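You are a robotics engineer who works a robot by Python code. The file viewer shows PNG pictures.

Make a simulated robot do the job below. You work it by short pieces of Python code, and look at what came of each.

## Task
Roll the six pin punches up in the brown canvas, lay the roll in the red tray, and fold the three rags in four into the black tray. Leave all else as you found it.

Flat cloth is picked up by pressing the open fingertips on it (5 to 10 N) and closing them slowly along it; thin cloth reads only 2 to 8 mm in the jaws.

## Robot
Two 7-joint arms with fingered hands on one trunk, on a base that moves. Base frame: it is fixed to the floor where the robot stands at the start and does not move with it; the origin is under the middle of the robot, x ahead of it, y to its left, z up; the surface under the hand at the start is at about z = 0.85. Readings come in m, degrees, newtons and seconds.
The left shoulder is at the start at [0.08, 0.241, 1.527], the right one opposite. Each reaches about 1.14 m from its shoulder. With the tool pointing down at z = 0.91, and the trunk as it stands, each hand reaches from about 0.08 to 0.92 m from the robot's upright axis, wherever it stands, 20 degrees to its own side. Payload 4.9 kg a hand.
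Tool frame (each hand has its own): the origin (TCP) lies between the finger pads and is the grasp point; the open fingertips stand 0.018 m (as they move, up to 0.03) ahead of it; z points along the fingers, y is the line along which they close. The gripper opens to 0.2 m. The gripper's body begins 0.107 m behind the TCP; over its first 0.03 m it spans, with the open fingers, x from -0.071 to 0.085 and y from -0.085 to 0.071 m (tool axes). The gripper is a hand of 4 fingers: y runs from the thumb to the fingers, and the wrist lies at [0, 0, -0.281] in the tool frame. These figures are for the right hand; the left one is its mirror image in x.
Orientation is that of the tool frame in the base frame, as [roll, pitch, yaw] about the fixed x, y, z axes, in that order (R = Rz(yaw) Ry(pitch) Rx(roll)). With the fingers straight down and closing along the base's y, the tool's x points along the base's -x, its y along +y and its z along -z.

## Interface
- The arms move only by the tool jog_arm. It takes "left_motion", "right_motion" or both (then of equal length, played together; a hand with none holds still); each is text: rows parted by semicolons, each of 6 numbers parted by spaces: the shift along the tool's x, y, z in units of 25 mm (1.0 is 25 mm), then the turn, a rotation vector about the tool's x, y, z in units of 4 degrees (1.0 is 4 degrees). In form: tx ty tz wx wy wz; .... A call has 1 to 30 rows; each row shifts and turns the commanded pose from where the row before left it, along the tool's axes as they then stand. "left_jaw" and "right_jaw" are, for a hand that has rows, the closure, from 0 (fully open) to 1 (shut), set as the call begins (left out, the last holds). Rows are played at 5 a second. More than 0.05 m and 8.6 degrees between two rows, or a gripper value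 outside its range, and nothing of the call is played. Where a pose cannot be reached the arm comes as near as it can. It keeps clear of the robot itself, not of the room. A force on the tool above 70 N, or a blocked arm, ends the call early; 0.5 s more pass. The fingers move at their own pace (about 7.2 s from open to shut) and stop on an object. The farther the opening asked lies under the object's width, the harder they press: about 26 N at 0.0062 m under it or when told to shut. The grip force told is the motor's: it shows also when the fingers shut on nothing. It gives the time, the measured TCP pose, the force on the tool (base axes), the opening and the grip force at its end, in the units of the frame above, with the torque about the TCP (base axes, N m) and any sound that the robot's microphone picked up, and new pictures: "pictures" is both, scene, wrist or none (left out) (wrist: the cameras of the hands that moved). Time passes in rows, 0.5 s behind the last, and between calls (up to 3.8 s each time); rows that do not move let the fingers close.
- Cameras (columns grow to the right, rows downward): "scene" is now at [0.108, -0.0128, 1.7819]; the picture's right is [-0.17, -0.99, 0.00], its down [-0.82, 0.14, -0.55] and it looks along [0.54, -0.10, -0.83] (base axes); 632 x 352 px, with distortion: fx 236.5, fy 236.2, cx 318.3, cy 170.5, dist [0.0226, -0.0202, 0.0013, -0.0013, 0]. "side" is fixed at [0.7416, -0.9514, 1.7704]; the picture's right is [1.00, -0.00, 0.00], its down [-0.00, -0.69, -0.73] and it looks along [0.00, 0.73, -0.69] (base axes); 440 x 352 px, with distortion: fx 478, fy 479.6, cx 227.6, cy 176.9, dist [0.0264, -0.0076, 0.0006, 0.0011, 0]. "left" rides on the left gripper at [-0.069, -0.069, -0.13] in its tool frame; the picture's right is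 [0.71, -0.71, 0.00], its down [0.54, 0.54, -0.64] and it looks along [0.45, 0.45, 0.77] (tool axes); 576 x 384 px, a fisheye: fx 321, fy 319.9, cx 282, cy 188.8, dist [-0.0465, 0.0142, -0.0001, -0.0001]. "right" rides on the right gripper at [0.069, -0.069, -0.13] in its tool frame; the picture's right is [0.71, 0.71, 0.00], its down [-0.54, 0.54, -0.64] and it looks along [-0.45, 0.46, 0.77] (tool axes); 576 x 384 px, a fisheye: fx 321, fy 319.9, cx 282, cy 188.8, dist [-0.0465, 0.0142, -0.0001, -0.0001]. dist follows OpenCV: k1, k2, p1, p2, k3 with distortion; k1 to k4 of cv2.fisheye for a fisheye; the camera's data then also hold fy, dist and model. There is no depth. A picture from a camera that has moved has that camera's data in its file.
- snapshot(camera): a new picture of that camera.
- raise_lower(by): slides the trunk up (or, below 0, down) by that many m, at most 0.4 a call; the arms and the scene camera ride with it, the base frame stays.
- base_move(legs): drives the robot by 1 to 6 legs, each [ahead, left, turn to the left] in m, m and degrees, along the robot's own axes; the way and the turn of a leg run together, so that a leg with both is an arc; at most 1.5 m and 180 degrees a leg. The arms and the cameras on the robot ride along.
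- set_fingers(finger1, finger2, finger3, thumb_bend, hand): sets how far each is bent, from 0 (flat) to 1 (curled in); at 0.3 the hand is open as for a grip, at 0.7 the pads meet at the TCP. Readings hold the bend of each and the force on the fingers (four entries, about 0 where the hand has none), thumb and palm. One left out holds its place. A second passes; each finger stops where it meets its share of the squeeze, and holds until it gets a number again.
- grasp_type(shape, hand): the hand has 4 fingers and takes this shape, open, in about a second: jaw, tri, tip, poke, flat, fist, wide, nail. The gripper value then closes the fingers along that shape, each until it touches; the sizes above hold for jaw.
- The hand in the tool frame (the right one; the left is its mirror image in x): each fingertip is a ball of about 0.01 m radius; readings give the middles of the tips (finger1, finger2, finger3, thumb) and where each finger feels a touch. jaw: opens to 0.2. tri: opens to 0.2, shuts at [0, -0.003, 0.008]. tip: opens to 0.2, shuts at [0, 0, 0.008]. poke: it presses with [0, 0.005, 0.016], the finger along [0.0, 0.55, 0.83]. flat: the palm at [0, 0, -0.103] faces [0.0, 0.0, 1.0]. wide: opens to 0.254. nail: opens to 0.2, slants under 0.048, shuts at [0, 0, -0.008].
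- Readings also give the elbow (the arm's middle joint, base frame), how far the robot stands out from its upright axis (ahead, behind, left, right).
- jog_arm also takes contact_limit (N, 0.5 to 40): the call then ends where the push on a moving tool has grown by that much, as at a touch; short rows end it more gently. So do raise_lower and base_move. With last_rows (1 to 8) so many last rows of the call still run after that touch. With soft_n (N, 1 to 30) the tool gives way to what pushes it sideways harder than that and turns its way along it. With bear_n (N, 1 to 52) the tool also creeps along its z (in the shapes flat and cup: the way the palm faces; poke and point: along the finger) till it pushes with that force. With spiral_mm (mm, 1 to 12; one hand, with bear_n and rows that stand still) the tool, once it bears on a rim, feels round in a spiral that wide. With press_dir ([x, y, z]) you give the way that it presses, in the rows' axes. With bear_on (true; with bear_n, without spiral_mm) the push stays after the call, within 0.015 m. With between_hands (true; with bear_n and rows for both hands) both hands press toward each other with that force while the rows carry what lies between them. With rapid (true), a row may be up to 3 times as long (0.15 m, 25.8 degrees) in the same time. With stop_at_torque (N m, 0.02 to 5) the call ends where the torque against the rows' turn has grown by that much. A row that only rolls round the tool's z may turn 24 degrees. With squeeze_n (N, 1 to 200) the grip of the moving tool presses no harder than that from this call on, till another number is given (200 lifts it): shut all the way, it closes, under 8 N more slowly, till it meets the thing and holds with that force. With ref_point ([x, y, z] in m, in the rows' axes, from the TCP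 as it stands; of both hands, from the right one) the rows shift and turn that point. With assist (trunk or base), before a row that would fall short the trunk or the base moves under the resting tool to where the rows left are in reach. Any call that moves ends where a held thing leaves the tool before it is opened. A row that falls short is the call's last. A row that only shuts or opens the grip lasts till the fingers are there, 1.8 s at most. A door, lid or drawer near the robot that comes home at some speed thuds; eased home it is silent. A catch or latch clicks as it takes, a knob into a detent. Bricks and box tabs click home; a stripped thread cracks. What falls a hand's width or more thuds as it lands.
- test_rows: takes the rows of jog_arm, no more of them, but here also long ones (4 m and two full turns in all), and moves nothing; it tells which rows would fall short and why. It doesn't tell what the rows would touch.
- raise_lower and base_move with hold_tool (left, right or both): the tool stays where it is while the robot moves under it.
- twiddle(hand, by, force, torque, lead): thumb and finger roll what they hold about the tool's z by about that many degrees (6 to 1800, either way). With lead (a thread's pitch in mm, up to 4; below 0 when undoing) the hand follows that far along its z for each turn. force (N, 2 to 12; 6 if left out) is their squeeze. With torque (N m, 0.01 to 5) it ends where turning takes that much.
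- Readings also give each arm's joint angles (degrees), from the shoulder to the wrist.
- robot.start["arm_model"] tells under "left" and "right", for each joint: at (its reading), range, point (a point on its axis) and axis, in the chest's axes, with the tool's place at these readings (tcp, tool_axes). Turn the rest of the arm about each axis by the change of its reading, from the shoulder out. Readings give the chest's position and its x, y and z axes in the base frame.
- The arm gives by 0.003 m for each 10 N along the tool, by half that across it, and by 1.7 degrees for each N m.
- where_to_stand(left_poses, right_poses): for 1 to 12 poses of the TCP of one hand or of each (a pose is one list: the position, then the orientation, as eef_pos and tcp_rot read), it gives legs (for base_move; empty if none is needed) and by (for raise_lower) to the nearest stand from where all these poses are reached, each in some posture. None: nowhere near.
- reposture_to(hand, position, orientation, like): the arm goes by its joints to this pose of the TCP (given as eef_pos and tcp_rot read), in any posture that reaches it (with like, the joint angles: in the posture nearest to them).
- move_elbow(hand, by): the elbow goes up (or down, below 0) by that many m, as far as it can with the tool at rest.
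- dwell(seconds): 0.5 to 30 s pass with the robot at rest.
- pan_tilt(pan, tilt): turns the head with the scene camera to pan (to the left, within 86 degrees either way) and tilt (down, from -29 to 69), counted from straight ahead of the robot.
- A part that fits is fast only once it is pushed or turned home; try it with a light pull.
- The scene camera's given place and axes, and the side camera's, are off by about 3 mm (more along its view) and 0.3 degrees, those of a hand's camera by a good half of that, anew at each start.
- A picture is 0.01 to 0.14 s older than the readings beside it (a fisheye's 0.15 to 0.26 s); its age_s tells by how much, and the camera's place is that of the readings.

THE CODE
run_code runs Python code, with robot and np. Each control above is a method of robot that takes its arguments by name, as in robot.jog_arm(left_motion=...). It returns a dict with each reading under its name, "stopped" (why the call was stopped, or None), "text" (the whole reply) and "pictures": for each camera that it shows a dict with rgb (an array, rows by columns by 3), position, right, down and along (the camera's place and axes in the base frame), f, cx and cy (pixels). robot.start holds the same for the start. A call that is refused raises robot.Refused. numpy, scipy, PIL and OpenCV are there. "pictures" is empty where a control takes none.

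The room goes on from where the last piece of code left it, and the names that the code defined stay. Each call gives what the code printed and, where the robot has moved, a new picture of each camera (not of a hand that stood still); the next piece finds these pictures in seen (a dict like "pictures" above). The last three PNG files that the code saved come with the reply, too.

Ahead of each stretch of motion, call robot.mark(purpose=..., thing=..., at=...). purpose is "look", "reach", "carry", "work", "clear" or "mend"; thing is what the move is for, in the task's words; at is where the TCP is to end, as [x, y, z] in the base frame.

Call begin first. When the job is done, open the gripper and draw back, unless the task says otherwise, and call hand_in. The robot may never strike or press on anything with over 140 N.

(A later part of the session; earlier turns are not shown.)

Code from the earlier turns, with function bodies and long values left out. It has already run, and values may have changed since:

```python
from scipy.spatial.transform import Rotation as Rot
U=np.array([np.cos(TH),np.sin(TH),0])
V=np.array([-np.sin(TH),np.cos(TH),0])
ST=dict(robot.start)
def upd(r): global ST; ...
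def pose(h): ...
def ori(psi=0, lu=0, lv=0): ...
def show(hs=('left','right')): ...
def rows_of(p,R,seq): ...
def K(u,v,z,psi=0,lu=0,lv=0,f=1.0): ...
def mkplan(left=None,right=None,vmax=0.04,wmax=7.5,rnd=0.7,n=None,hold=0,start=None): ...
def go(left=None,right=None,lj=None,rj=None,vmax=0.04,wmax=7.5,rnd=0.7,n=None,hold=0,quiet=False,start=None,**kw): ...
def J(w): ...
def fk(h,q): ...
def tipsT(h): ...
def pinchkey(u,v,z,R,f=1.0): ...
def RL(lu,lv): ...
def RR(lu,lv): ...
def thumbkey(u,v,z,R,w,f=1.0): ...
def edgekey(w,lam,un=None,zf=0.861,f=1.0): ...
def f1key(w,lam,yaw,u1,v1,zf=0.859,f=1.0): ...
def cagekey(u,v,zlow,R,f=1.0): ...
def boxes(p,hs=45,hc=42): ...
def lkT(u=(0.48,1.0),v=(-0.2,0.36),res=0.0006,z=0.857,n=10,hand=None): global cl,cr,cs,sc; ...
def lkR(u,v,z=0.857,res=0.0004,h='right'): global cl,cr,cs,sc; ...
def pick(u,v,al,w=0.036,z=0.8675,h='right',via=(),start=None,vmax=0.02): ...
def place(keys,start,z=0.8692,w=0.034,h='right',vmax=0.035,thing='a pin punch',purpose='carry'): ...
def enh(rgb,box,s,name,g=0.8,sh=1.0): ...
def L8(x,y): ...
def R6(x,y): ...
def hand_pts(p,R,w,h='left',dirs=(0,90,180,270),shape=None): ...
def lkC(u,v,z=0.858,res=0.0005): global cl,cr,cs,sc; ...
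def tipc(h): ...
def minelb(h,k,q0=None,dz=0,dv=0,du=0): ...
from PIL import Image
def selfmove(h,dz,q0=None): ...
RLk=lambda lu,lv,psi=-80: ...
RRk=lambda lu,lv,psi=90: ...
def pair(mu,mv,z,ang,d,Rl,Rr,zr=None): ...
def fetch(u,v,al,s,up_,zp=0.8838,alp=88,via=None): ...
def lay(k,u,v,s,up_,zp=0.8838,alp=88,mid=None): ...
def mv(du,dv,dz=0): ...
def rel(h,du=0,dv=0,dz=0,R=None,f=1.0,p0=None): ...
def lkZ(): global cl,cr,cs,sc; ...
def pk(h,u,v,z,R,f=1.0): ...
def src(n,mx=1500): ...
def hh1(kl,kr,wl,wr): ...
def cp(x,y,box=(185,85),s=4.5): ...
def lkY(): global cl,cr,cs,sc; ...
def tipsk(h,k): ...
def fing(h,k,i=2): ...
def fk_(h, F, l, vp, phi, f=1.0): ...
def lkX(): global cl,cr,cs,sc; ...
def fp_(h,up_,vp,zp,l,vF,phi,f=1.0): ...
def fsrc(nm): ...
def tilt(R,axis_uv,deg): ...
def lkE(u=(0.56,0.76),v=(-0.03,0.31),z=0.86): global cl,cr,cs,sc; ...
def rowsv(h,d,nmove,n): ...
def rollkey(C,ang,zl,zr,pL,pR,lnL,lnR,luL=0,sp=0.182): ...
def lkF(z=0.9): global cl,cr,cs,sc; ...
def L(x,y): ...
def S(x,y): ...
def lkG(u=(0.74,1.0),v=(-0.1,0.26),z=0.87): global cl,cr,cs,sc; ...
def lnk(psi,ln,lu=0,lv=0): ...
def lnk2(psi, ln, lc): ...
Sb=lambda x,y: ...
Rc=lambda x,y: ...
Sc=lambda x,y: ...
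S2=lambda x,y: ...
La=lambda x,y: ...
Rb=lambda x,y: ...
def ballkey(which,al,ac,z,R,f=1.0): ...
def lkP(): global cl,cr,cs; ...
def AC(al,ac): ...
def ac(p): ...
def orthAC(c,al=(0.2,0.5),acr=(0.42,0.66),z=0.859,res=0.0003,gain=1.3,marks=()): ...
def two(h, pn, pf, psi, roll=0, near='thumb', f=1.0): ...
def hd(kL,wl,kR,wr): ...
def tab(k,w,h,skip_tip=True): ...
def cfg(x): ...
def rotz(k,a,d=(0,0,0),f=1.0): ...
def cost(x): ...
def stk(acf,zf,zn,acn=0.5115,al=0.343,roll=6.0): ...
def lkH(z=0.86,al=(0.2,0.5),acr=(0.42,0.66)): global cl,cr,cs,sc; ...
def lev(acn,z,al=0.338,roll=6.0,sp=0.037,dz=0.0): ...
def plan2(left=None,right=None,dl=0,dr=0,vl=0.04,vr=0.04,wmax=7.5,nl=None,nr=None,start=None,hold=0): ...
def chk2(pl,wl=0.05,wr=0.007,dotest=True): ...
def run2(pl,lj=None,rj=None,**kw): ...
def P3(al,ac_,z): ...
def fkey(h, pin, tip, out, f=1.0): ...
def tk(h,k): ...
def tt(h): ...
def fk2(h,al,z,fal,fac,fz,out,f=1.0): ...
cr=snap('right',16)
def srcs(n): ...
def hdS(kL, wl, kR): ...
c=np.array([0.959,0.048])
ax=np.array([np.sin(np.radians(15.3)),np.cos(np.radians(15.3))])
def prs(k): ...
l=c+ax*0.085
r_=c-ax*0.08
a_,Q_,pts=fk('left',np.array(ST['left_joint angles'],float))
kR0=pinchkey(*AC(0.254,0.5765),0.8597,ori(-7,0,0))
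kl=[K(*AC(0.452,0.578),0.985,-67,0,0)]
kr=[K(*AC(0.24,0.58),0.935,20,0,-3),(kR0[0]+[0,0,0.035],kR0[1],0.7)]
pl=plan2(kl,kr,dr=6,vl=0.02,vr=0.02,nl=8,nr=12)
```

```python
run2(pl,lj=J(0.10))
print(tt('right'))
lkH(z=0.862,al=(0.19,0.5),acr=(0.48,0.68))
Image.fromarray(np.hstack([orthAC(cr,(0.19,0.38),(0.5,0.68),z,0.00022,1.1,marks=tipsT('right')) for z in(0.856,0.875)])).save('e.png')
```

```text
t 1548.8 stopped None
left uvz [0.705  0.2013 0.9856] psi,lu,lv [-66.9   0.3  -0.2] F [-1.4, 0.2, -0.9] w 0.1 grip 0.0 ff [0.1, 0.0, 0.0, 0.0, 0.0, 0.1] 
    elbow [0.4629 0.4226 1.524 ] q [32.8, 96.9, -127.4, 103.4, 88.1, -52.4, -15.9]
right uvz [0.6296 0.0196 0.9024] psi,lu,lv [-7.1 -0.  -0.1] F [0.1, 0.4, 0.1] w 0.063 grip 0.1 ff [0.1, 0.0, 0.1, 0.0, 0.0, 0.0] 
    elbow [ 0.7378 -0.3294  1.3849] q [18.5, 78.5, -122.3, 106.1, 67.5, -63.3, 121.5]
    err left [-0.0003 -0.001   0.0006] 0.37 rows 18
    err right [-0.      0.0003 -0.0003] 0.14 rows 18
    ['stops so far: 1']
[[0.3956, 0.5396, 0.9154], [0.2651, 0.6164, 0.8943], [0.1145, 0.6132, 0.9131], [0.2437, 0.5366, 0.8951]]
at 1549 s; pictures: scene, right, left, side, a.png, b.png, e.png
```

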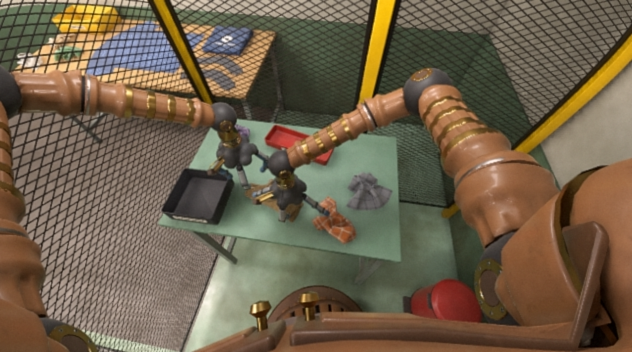

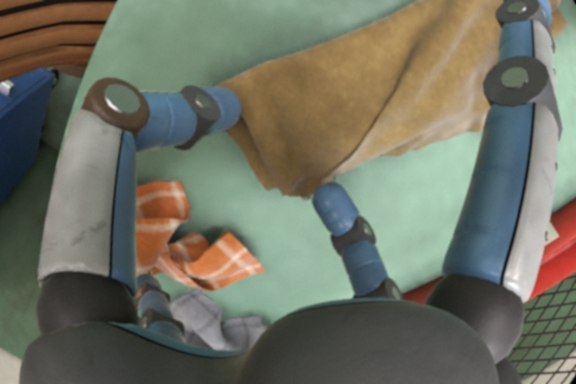

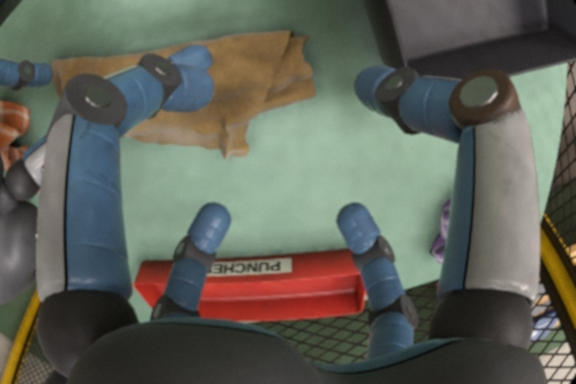

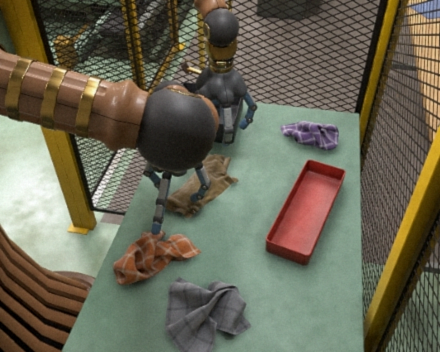

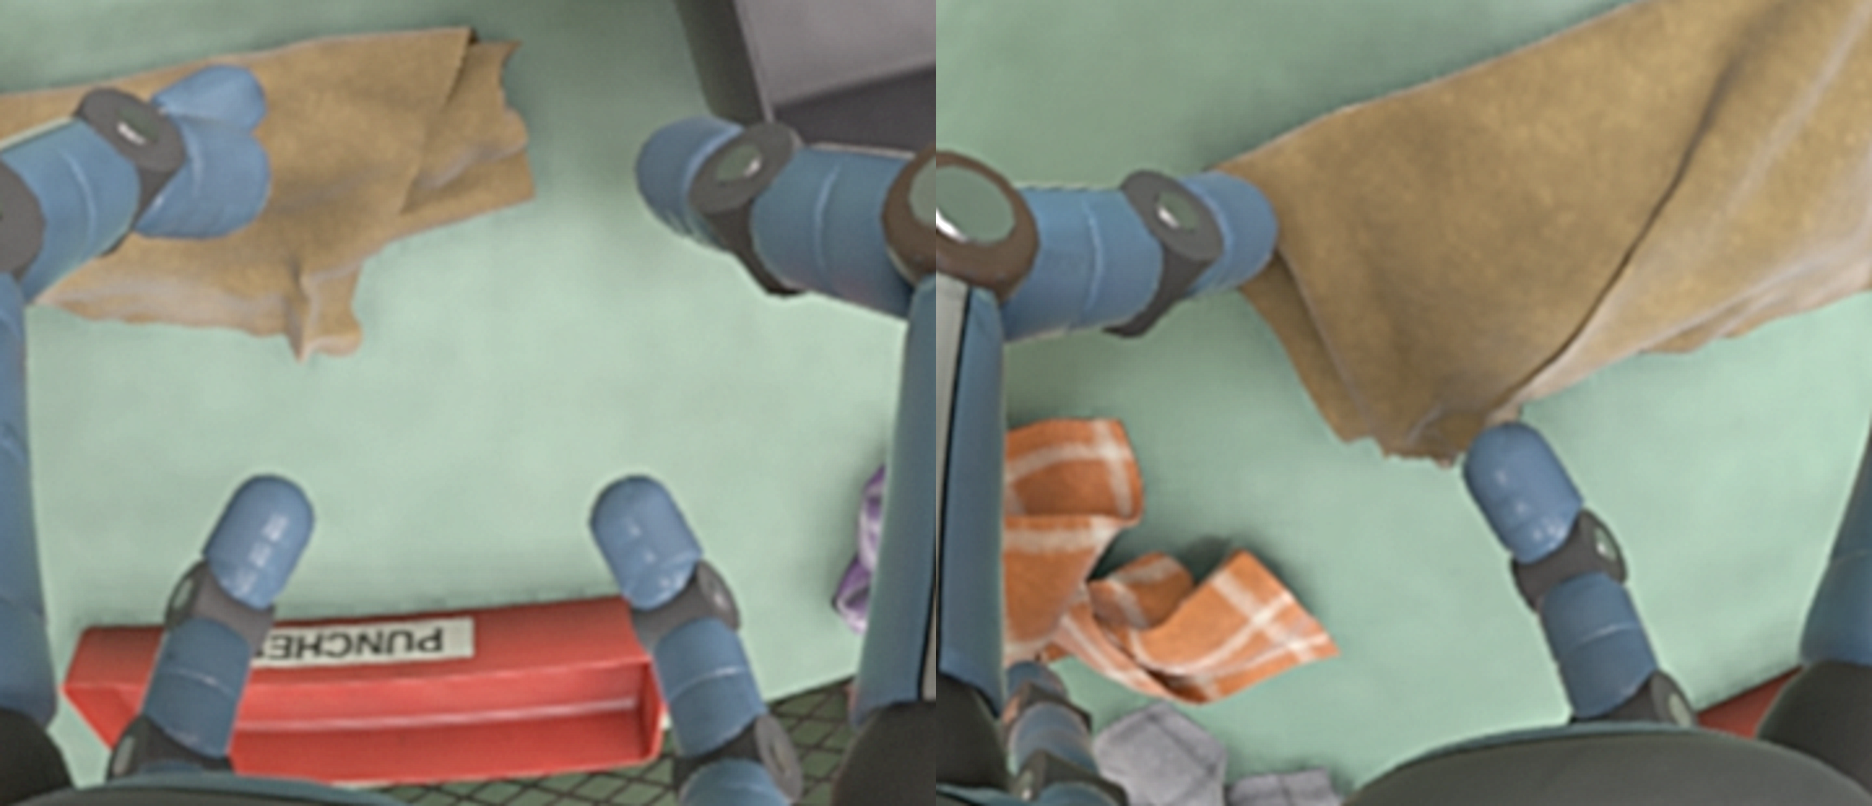

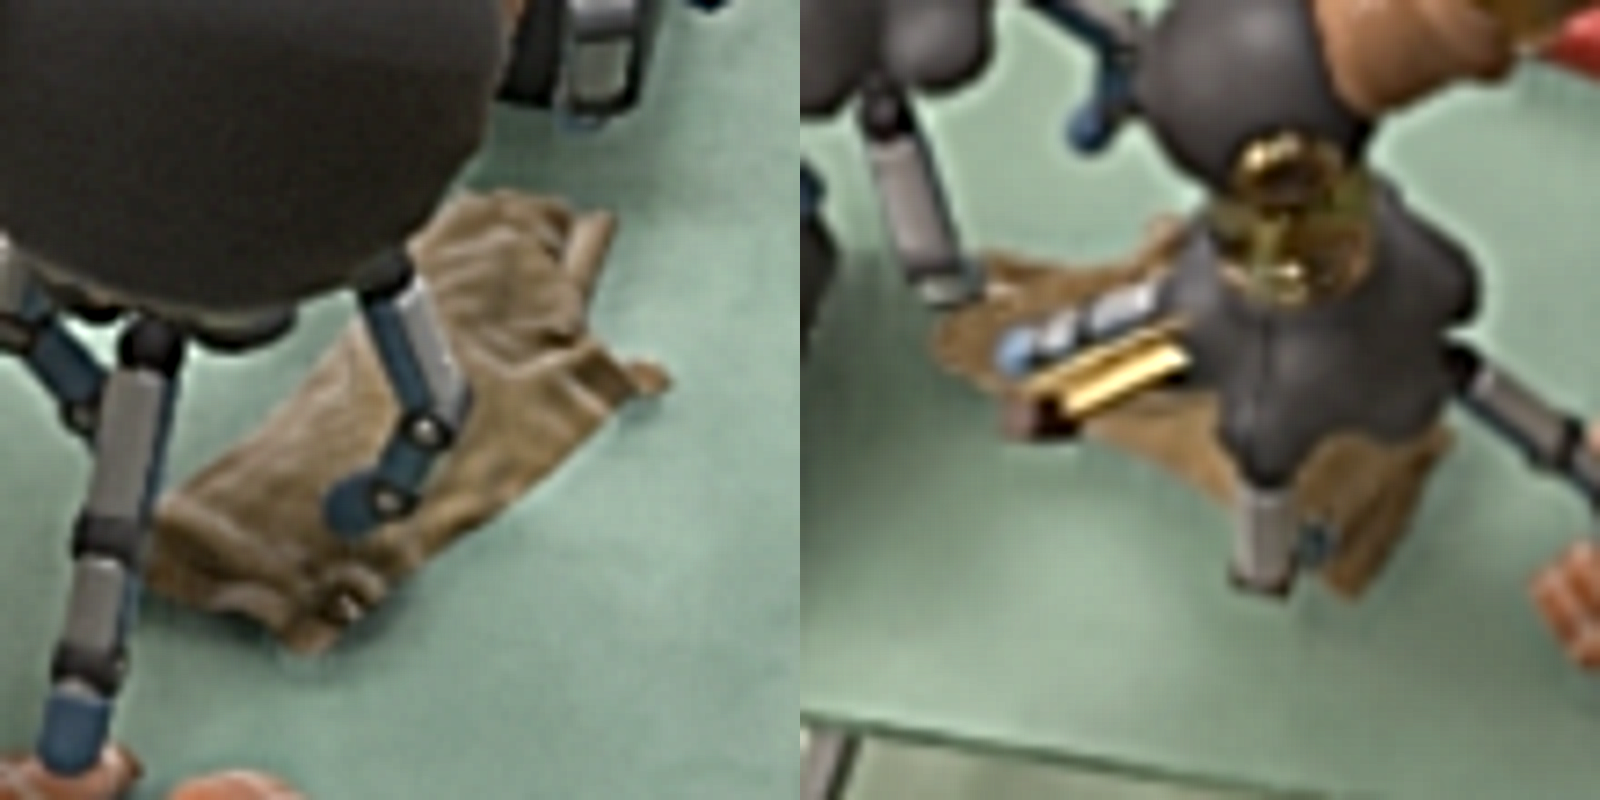

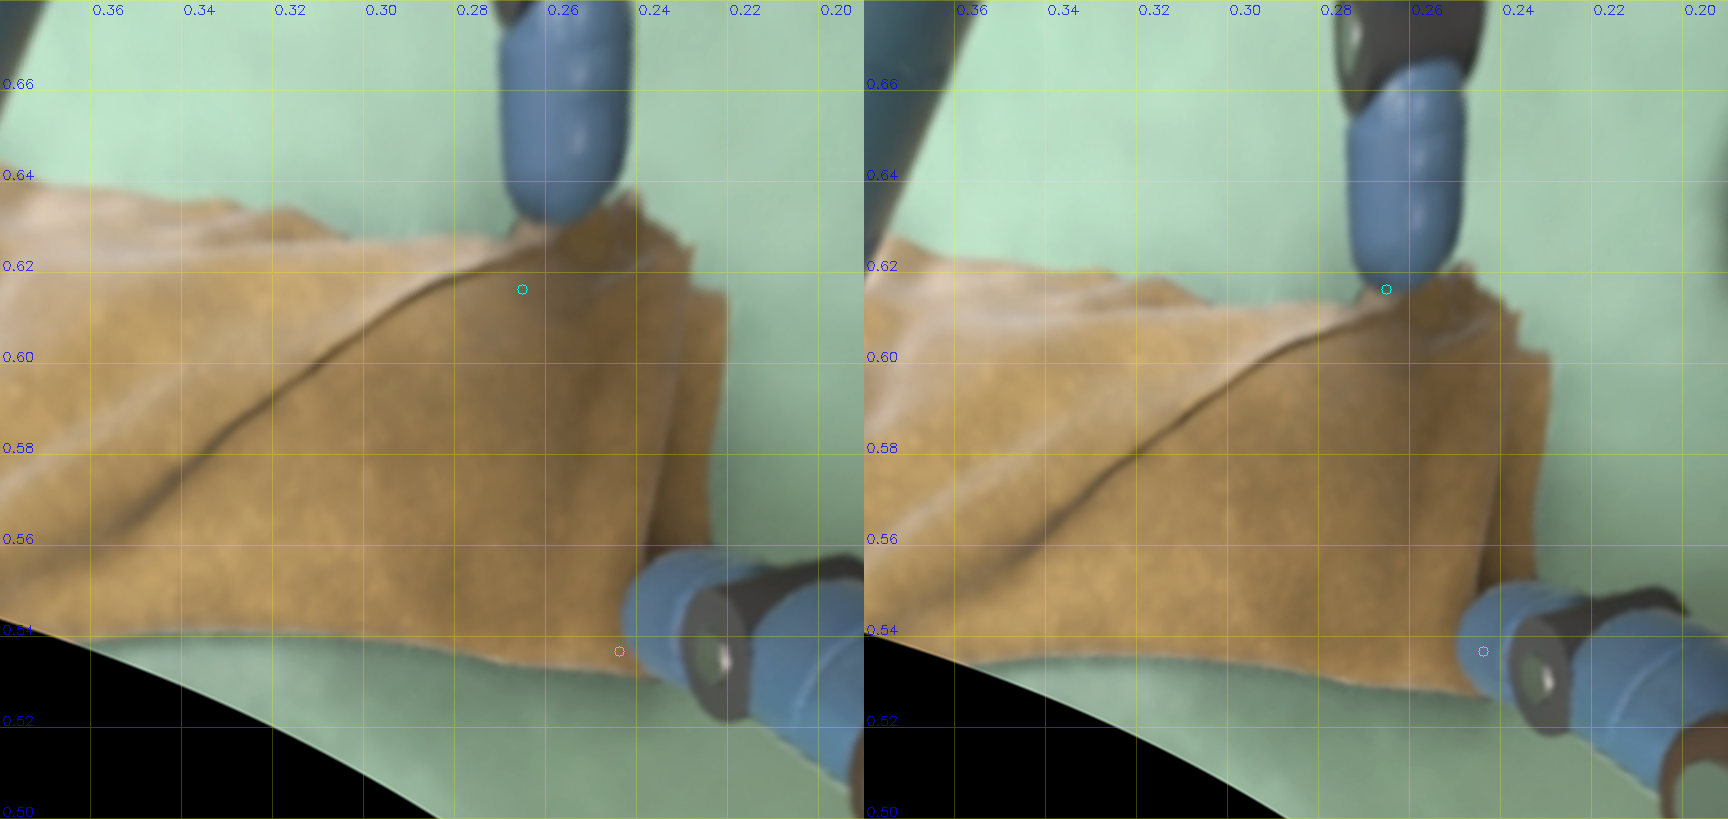

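```python
kR0=pinchkey(*AC(0.2545,0.577),0.8597,ori(-7,0,0))
go(right=[(kR0[0]+[0,0,0.012],kR0[1],1.0),(kR0[0],kR0[1],0.4)],rj=J(0.068),vmax=0.012,hold=1)
print(tt('right'),ST['right_finger forces'])
def closerows(h,k_end_shift,yaw,nmove,n,pw=1.0,base=None):
    p,R=base or pose(h);seq=[]
    for i in range(1,n+1):
        s=min(i/nmove,1.0);seq.append((p+k_end_shift*s,Rot.from_euler('z',yaw*s**pw,degrees=True)*R))
    return '; '.join(rows_of(p,R,seq))
lkH(z=0.862,al=(0.19,0.5),acr=(0.48,0.68))
```

```text
t 1550.6 stopped None
right uvz [0.6308 0.0196 0.8697] psi,lu,lv [-7.1 -0.1  0. ] F [1.1, 0.4, 3.7] w 0.0693 grip 0.1 ff [0.0, 0.0, 0.0, 0.0, 0.0, 0.0] 
    elbow [ 0.7326 -0.3232  1.365 ] q [17.6, 76.1, -124.1, 102.7, 65.8, -61.5, 120.9]
    err right [0.0004 0.0001 0.002 ] 0.14 rows 8
    ["right joints allow a turn about the tool's z of: [100.0, -300.0]", 'stops so far: 1']
[[0.3961, 0.5406, 0.8824], [0.2656, 0.6192, 0.8625], [0.115, 0.6142, 0.8807], [0.2431, 0.5348, 0.8617]] [0.0, 0.0, 0.0, 0.0, 0.0, 0.0]
at 1551 s; pictures: scene, right, side, a.png, b.png, e.png
```

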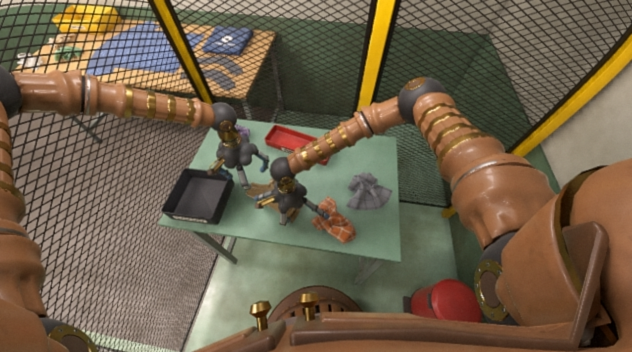

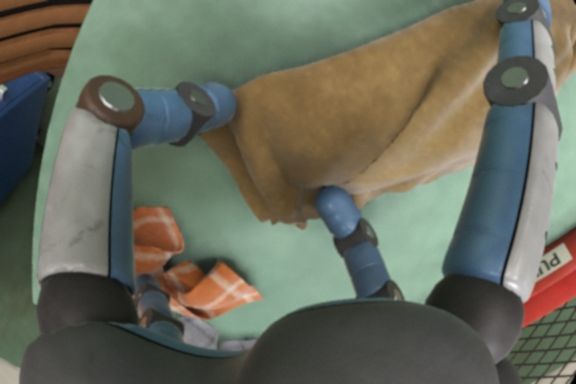

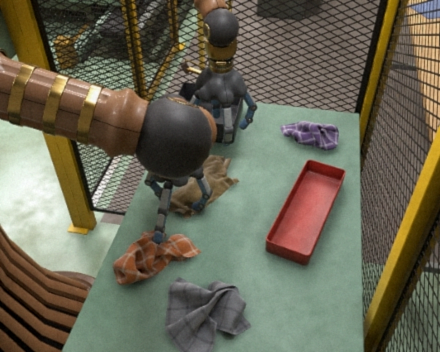

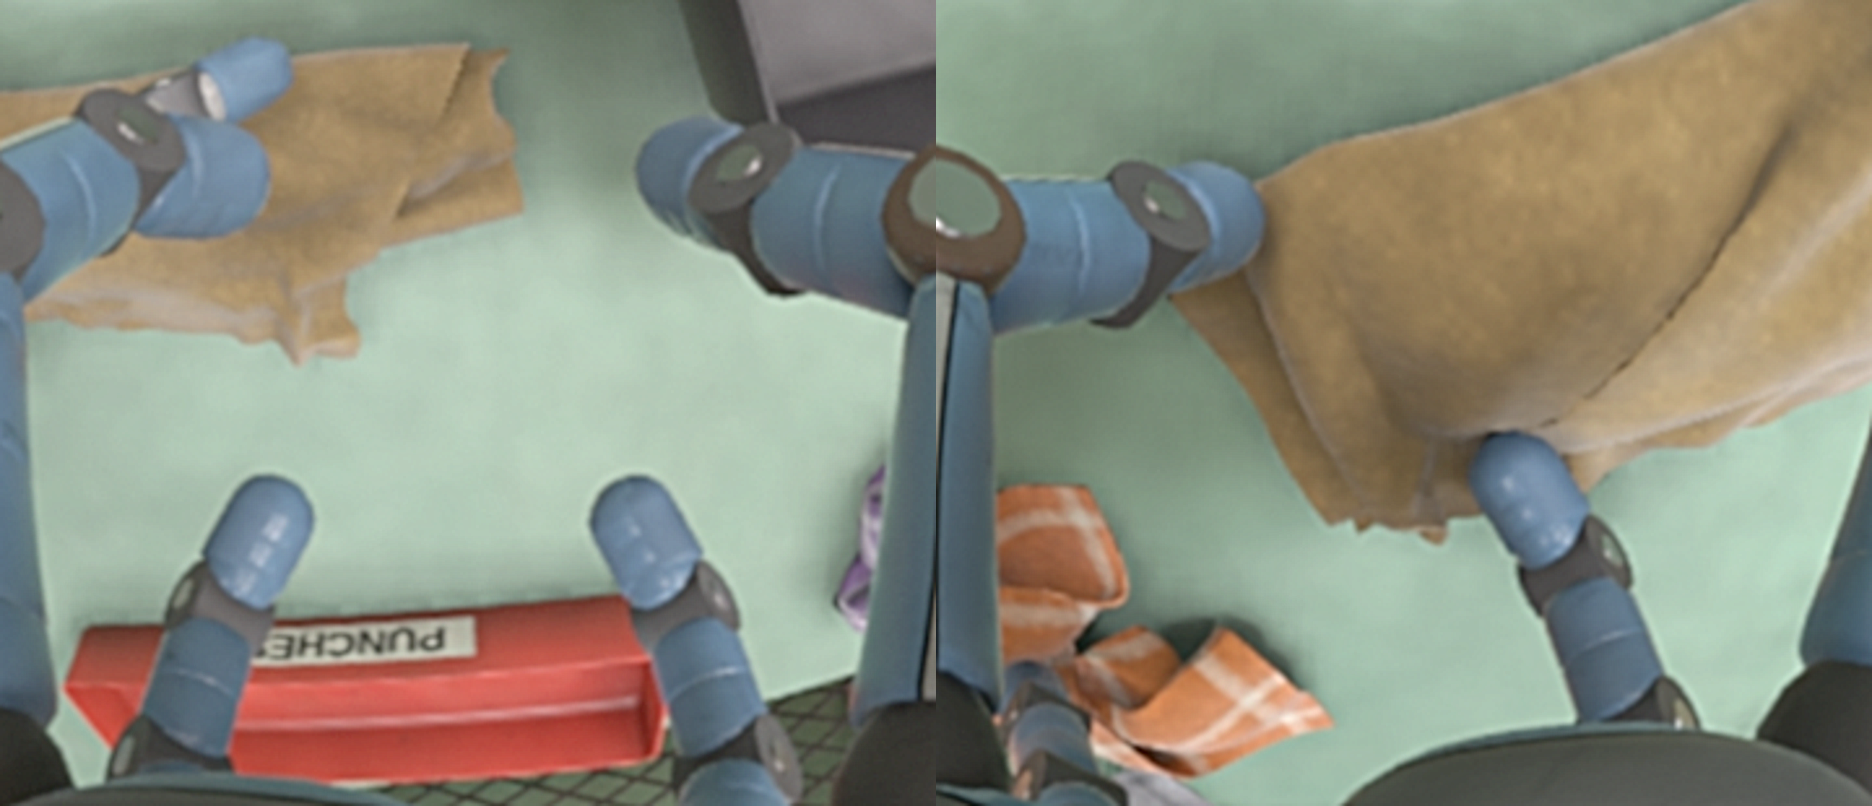

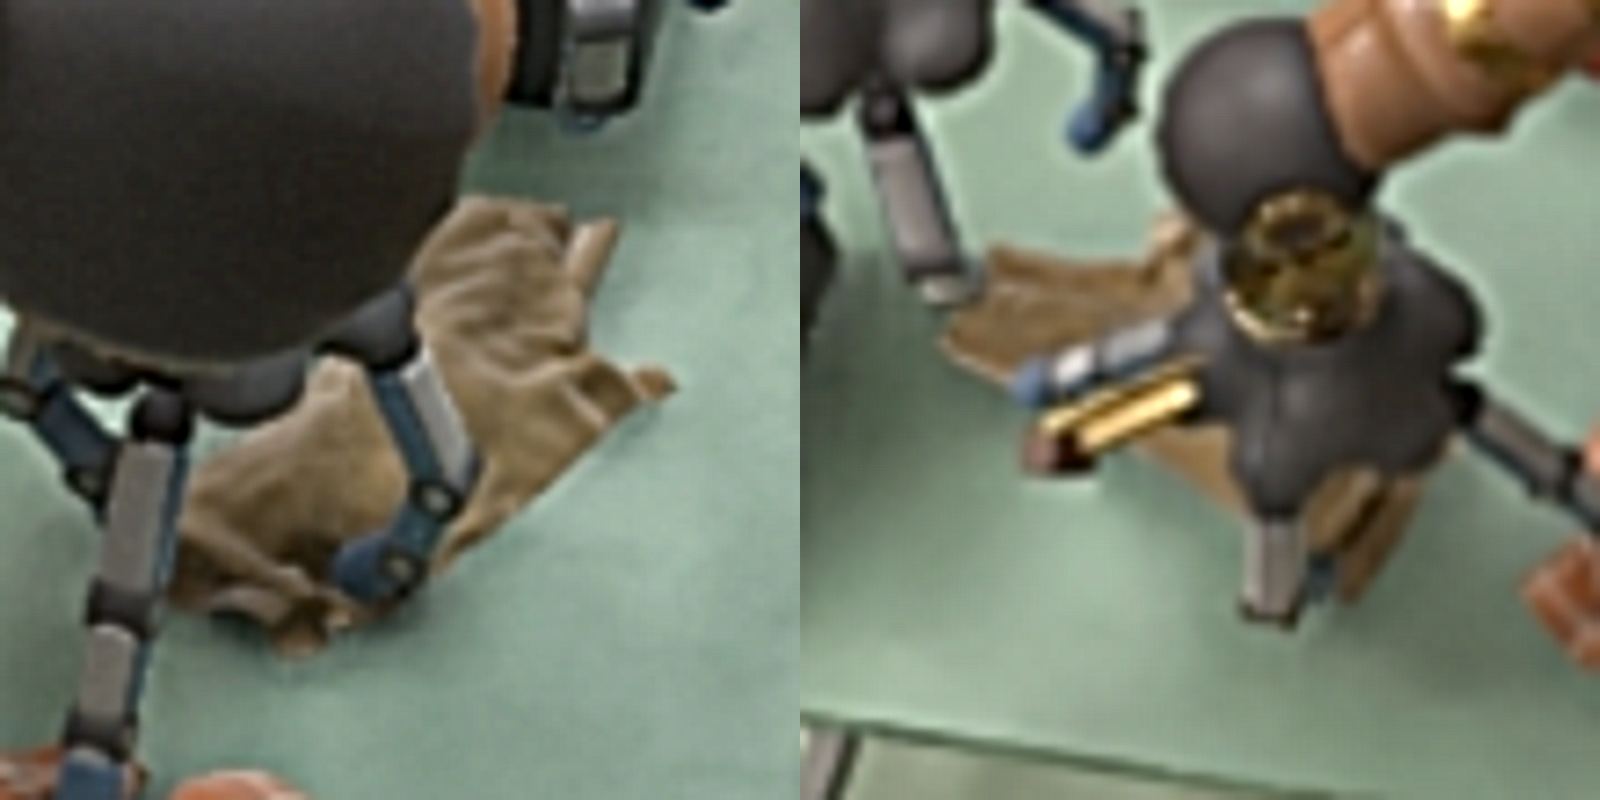

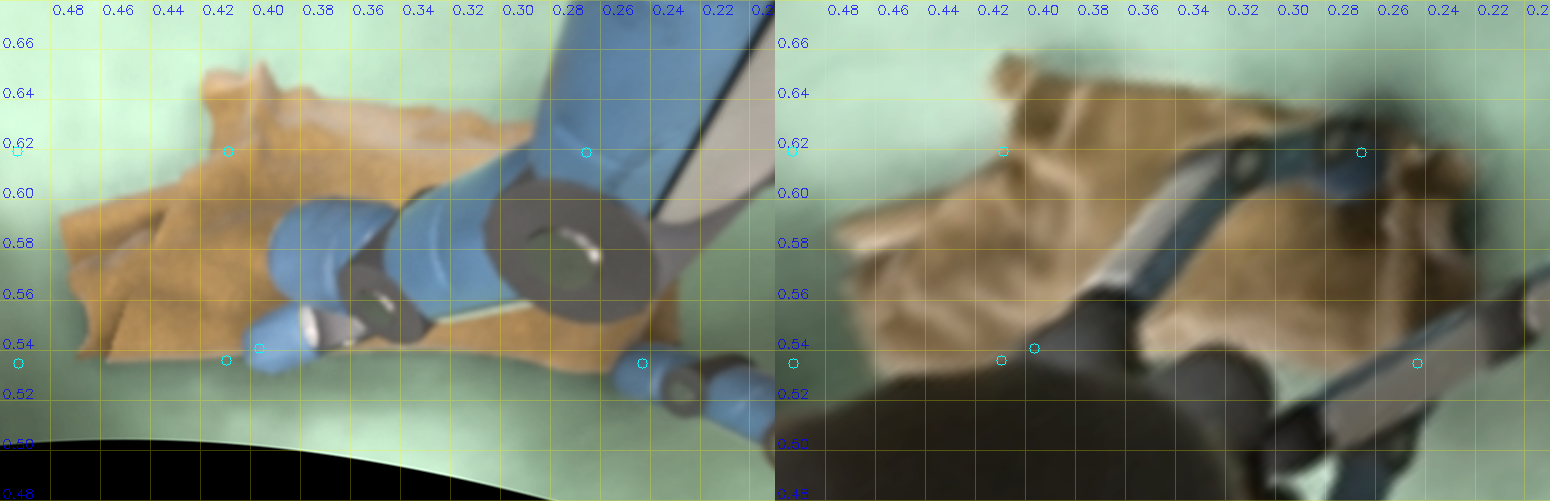

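```python
rows=closerows('right',P3(0.005,-0.002,0),31,10,14,1.15)
r=upd(robot.jog_arm(right_motion=rows,right_jaw=1.0,bear_n=8));show(('right',))
print(tt('right'),ST['right_fingertips'])
lkH(z=0.862,al=(0.19,0.5),acr=(0.48,0.68))
```

```text
t 1553.9 stopped None
right uvz [0.6306 0.0254 0.8701] psi,lu,lv [24.   0.2 -0.2] F [0.8, 1.3, 5.8] w 0.0007 grip 25.8 ff [0.1, 0.0, 0.1, 0.0, 0.0, 0.1] 
    elbow [ 0.7356 -0.3064  1.383 ] q [15.3, 78.6, -126.1, 102.0, 68.1, -58.1, 90.8]
[[0.3516, 0.4807, 0.8721], [0.2683, 0.5877, 0.862], [0.1678, 0.6711, 0.8718], [0.2568, 0.5711, 0.8624]] [[0.1316, 0.0004, -0.0013], [-0.0034, 0.0147, 0.0081], [-0.1331, 0.0004, -0.0024], [0.0006, -0.0051, 0.0077]]
at 1554 s; pictures: scene, right, side, a.png, b.png, e.png
```

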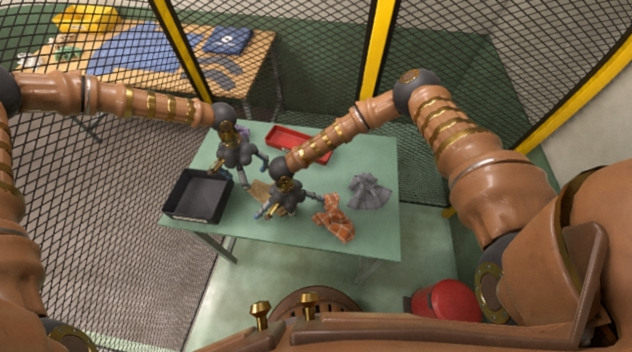

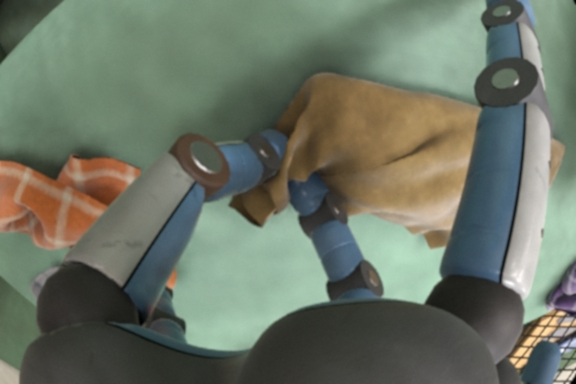

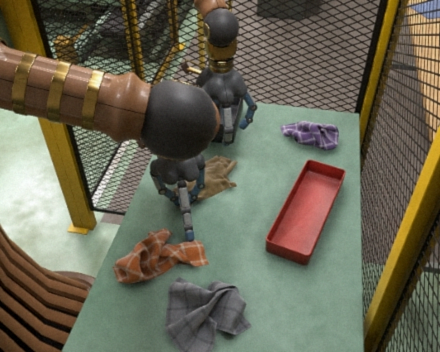

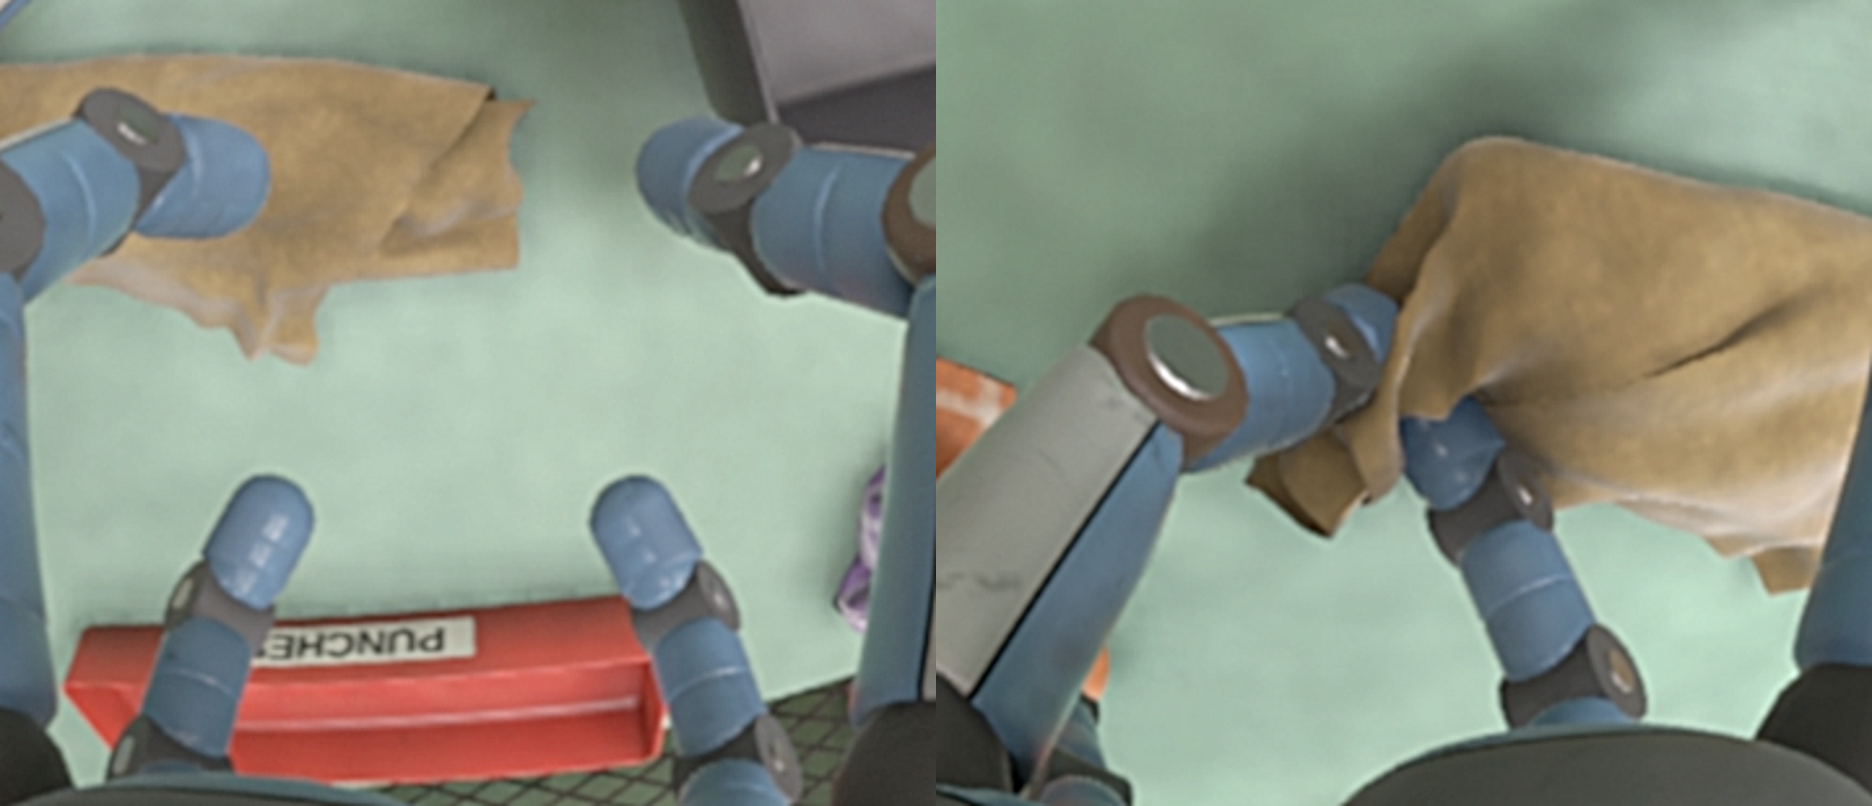

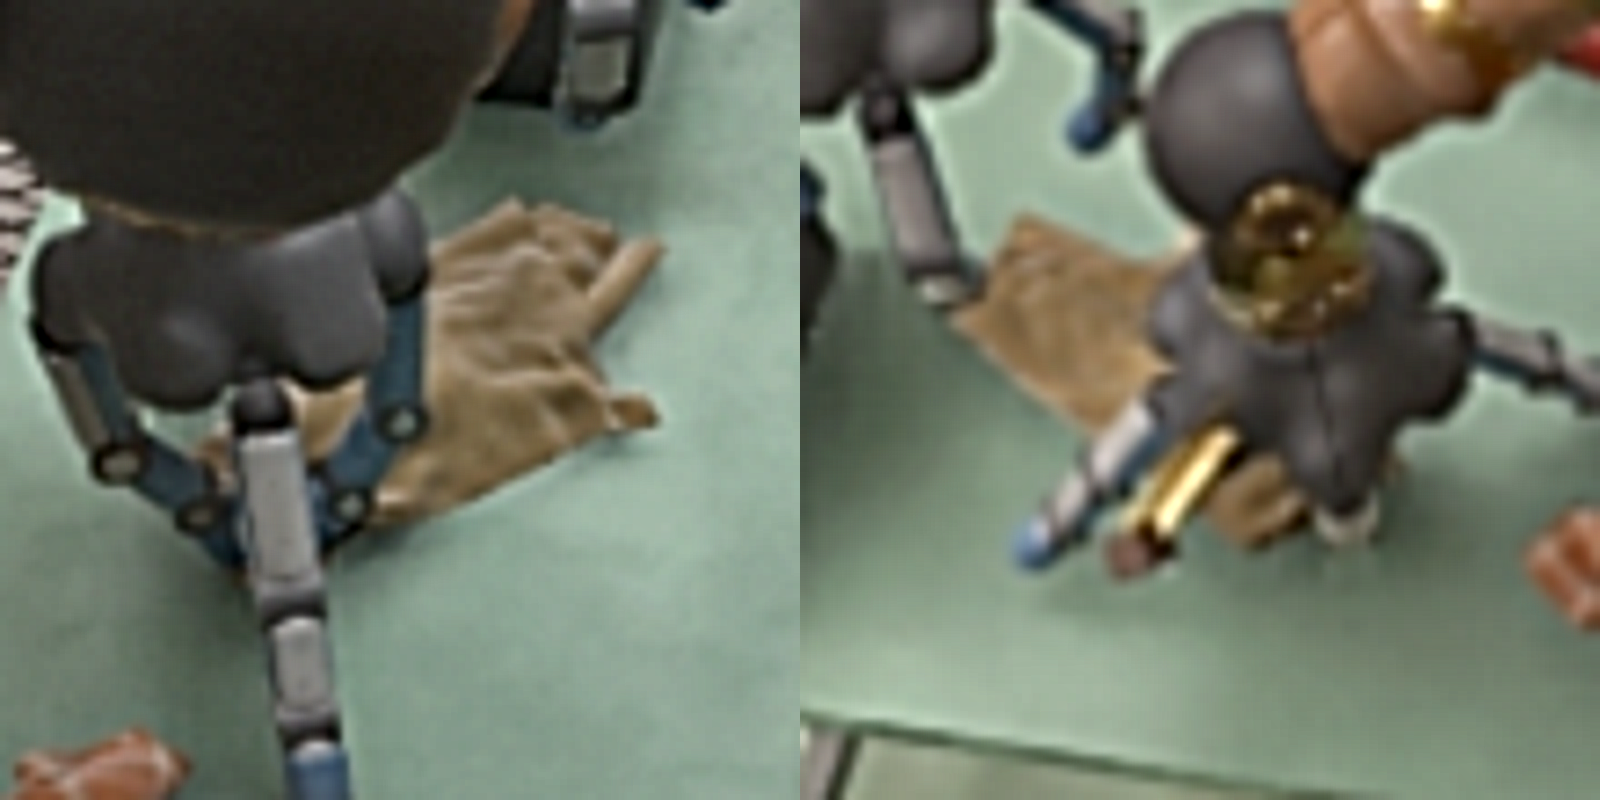

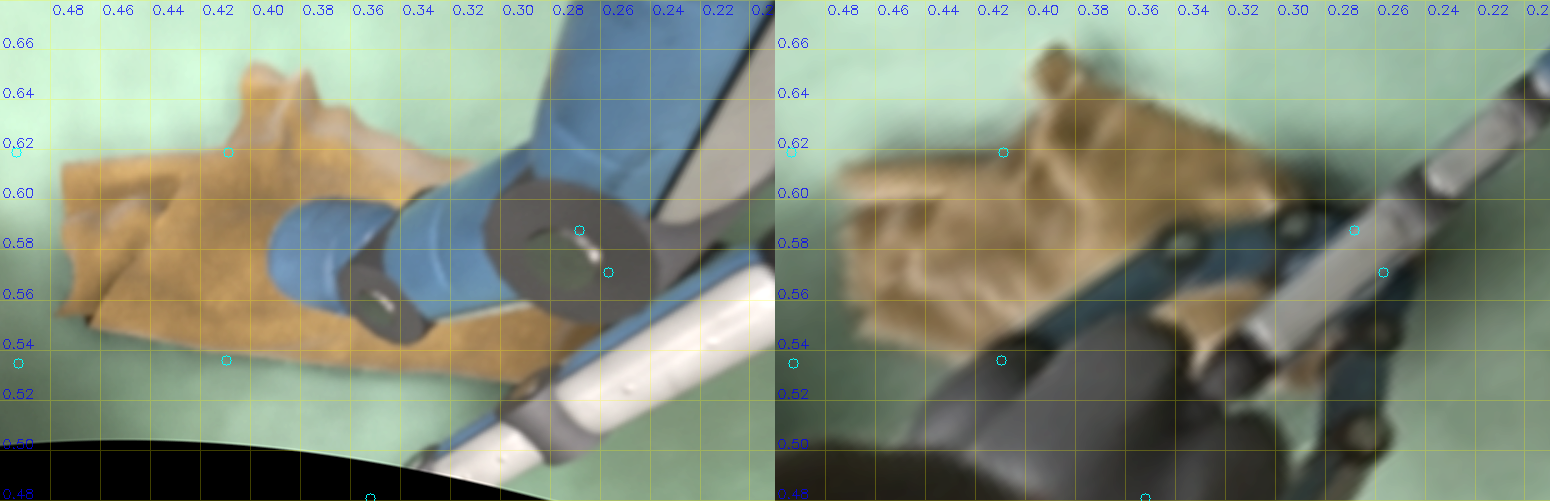

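```python
kL0=pinchkey(*AC(0.433,0.579),0.8597,ori(-72,0,0))
def hdR(kL,wl):
    # right with its measured spare tips
    A=hand_pts(kL[0],kL[1],wl,'left');p,R=pose('right');Bq=hand_pts(p,R,0.02,'right',dirs=(90,270))
    t=np.array(ST['right_fingertips'][0]);ex=[np.array([0.055,0,-0.107])*(1-s)+np.array([0.098,0,-0.058])*s for s in np.linspace(0,1,5)]+[np.array([0.098,0,-0.058])*(1-s)+t*s for s in np.linspace(0,1,7)]
    W=p+R.apply(np.array(ex));E=np.c_[W@U,W@V,W[:,2]];P=np.r_[Bq[0],E];r=np.r_[Bq[1],[0.012]*len(E)]
    return (np.linalg.norm(A[0][:,None]-P[None],axis=2)-A[1][:,None]-r[None]).min()
print([round(float(hdR(rotz(kL0,0,(0,0,dz)),0.1)),3) for dz in(0,0.03,0.06,0.09)])
kl=[(kL0[0]+[0,0,0.05]+P3(0.006,0,0),kL0[1],1.0),(kL0[0]+[0,0,0.012],kL0[1],0.7),(kL0[0],kL0[1],0.3)]
pl=plan2(kl,None,vl=0.022,hold=1);chk2(pl,0.1,0.02,dotest=False)
run2(pl);print(tt('left'))
lkH(z=0.86,al=(0.19,0.5),acr=(0.48,0.68))
```

```text
[0.022, 0.024, 0.031, 0.04]
hand-hand [61, 51, 41, 33, 27, 24, 22, 22, 21, 21, 21]
left black,red,table,lf,bf [ 11.1 149.1  -1.8 275.3 335.7] [4 9 9 0 0]
   elbow v 0.397 0.422 q [  28.   86. -133.   93.   81.  -47.  -19.]
t 1556.3 stopped None
left uvz [0.7005 0.1838 0.8696] psi,lu,lv [-71.5  -0.1   0.4] F [-0.4, -1.4, 5.4] w 0.1007 grip 0.0 ff [2.2, 0.1, 0.0, 0.0, 0.1, 0.0] 
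    elbow [0.4594 0.4138 1.405 ] q [32.4, 81.4, -127.5, 94.3, 76.0, -53.4, -20.0]
    err left [ 0.0014 -0.0004  0.0019] 0.64 rows 11
    ['stops so far: 1']
[[0.3937, 0.5354, 0.8609], [0.388, 0.6198, 0.8617], [0.4718, 0.6252, 0.8613], [0.478, 0.5409, 0.8609]]
at 1556 s; pictures: scene, left, side, a.png, b.png, e.png
```

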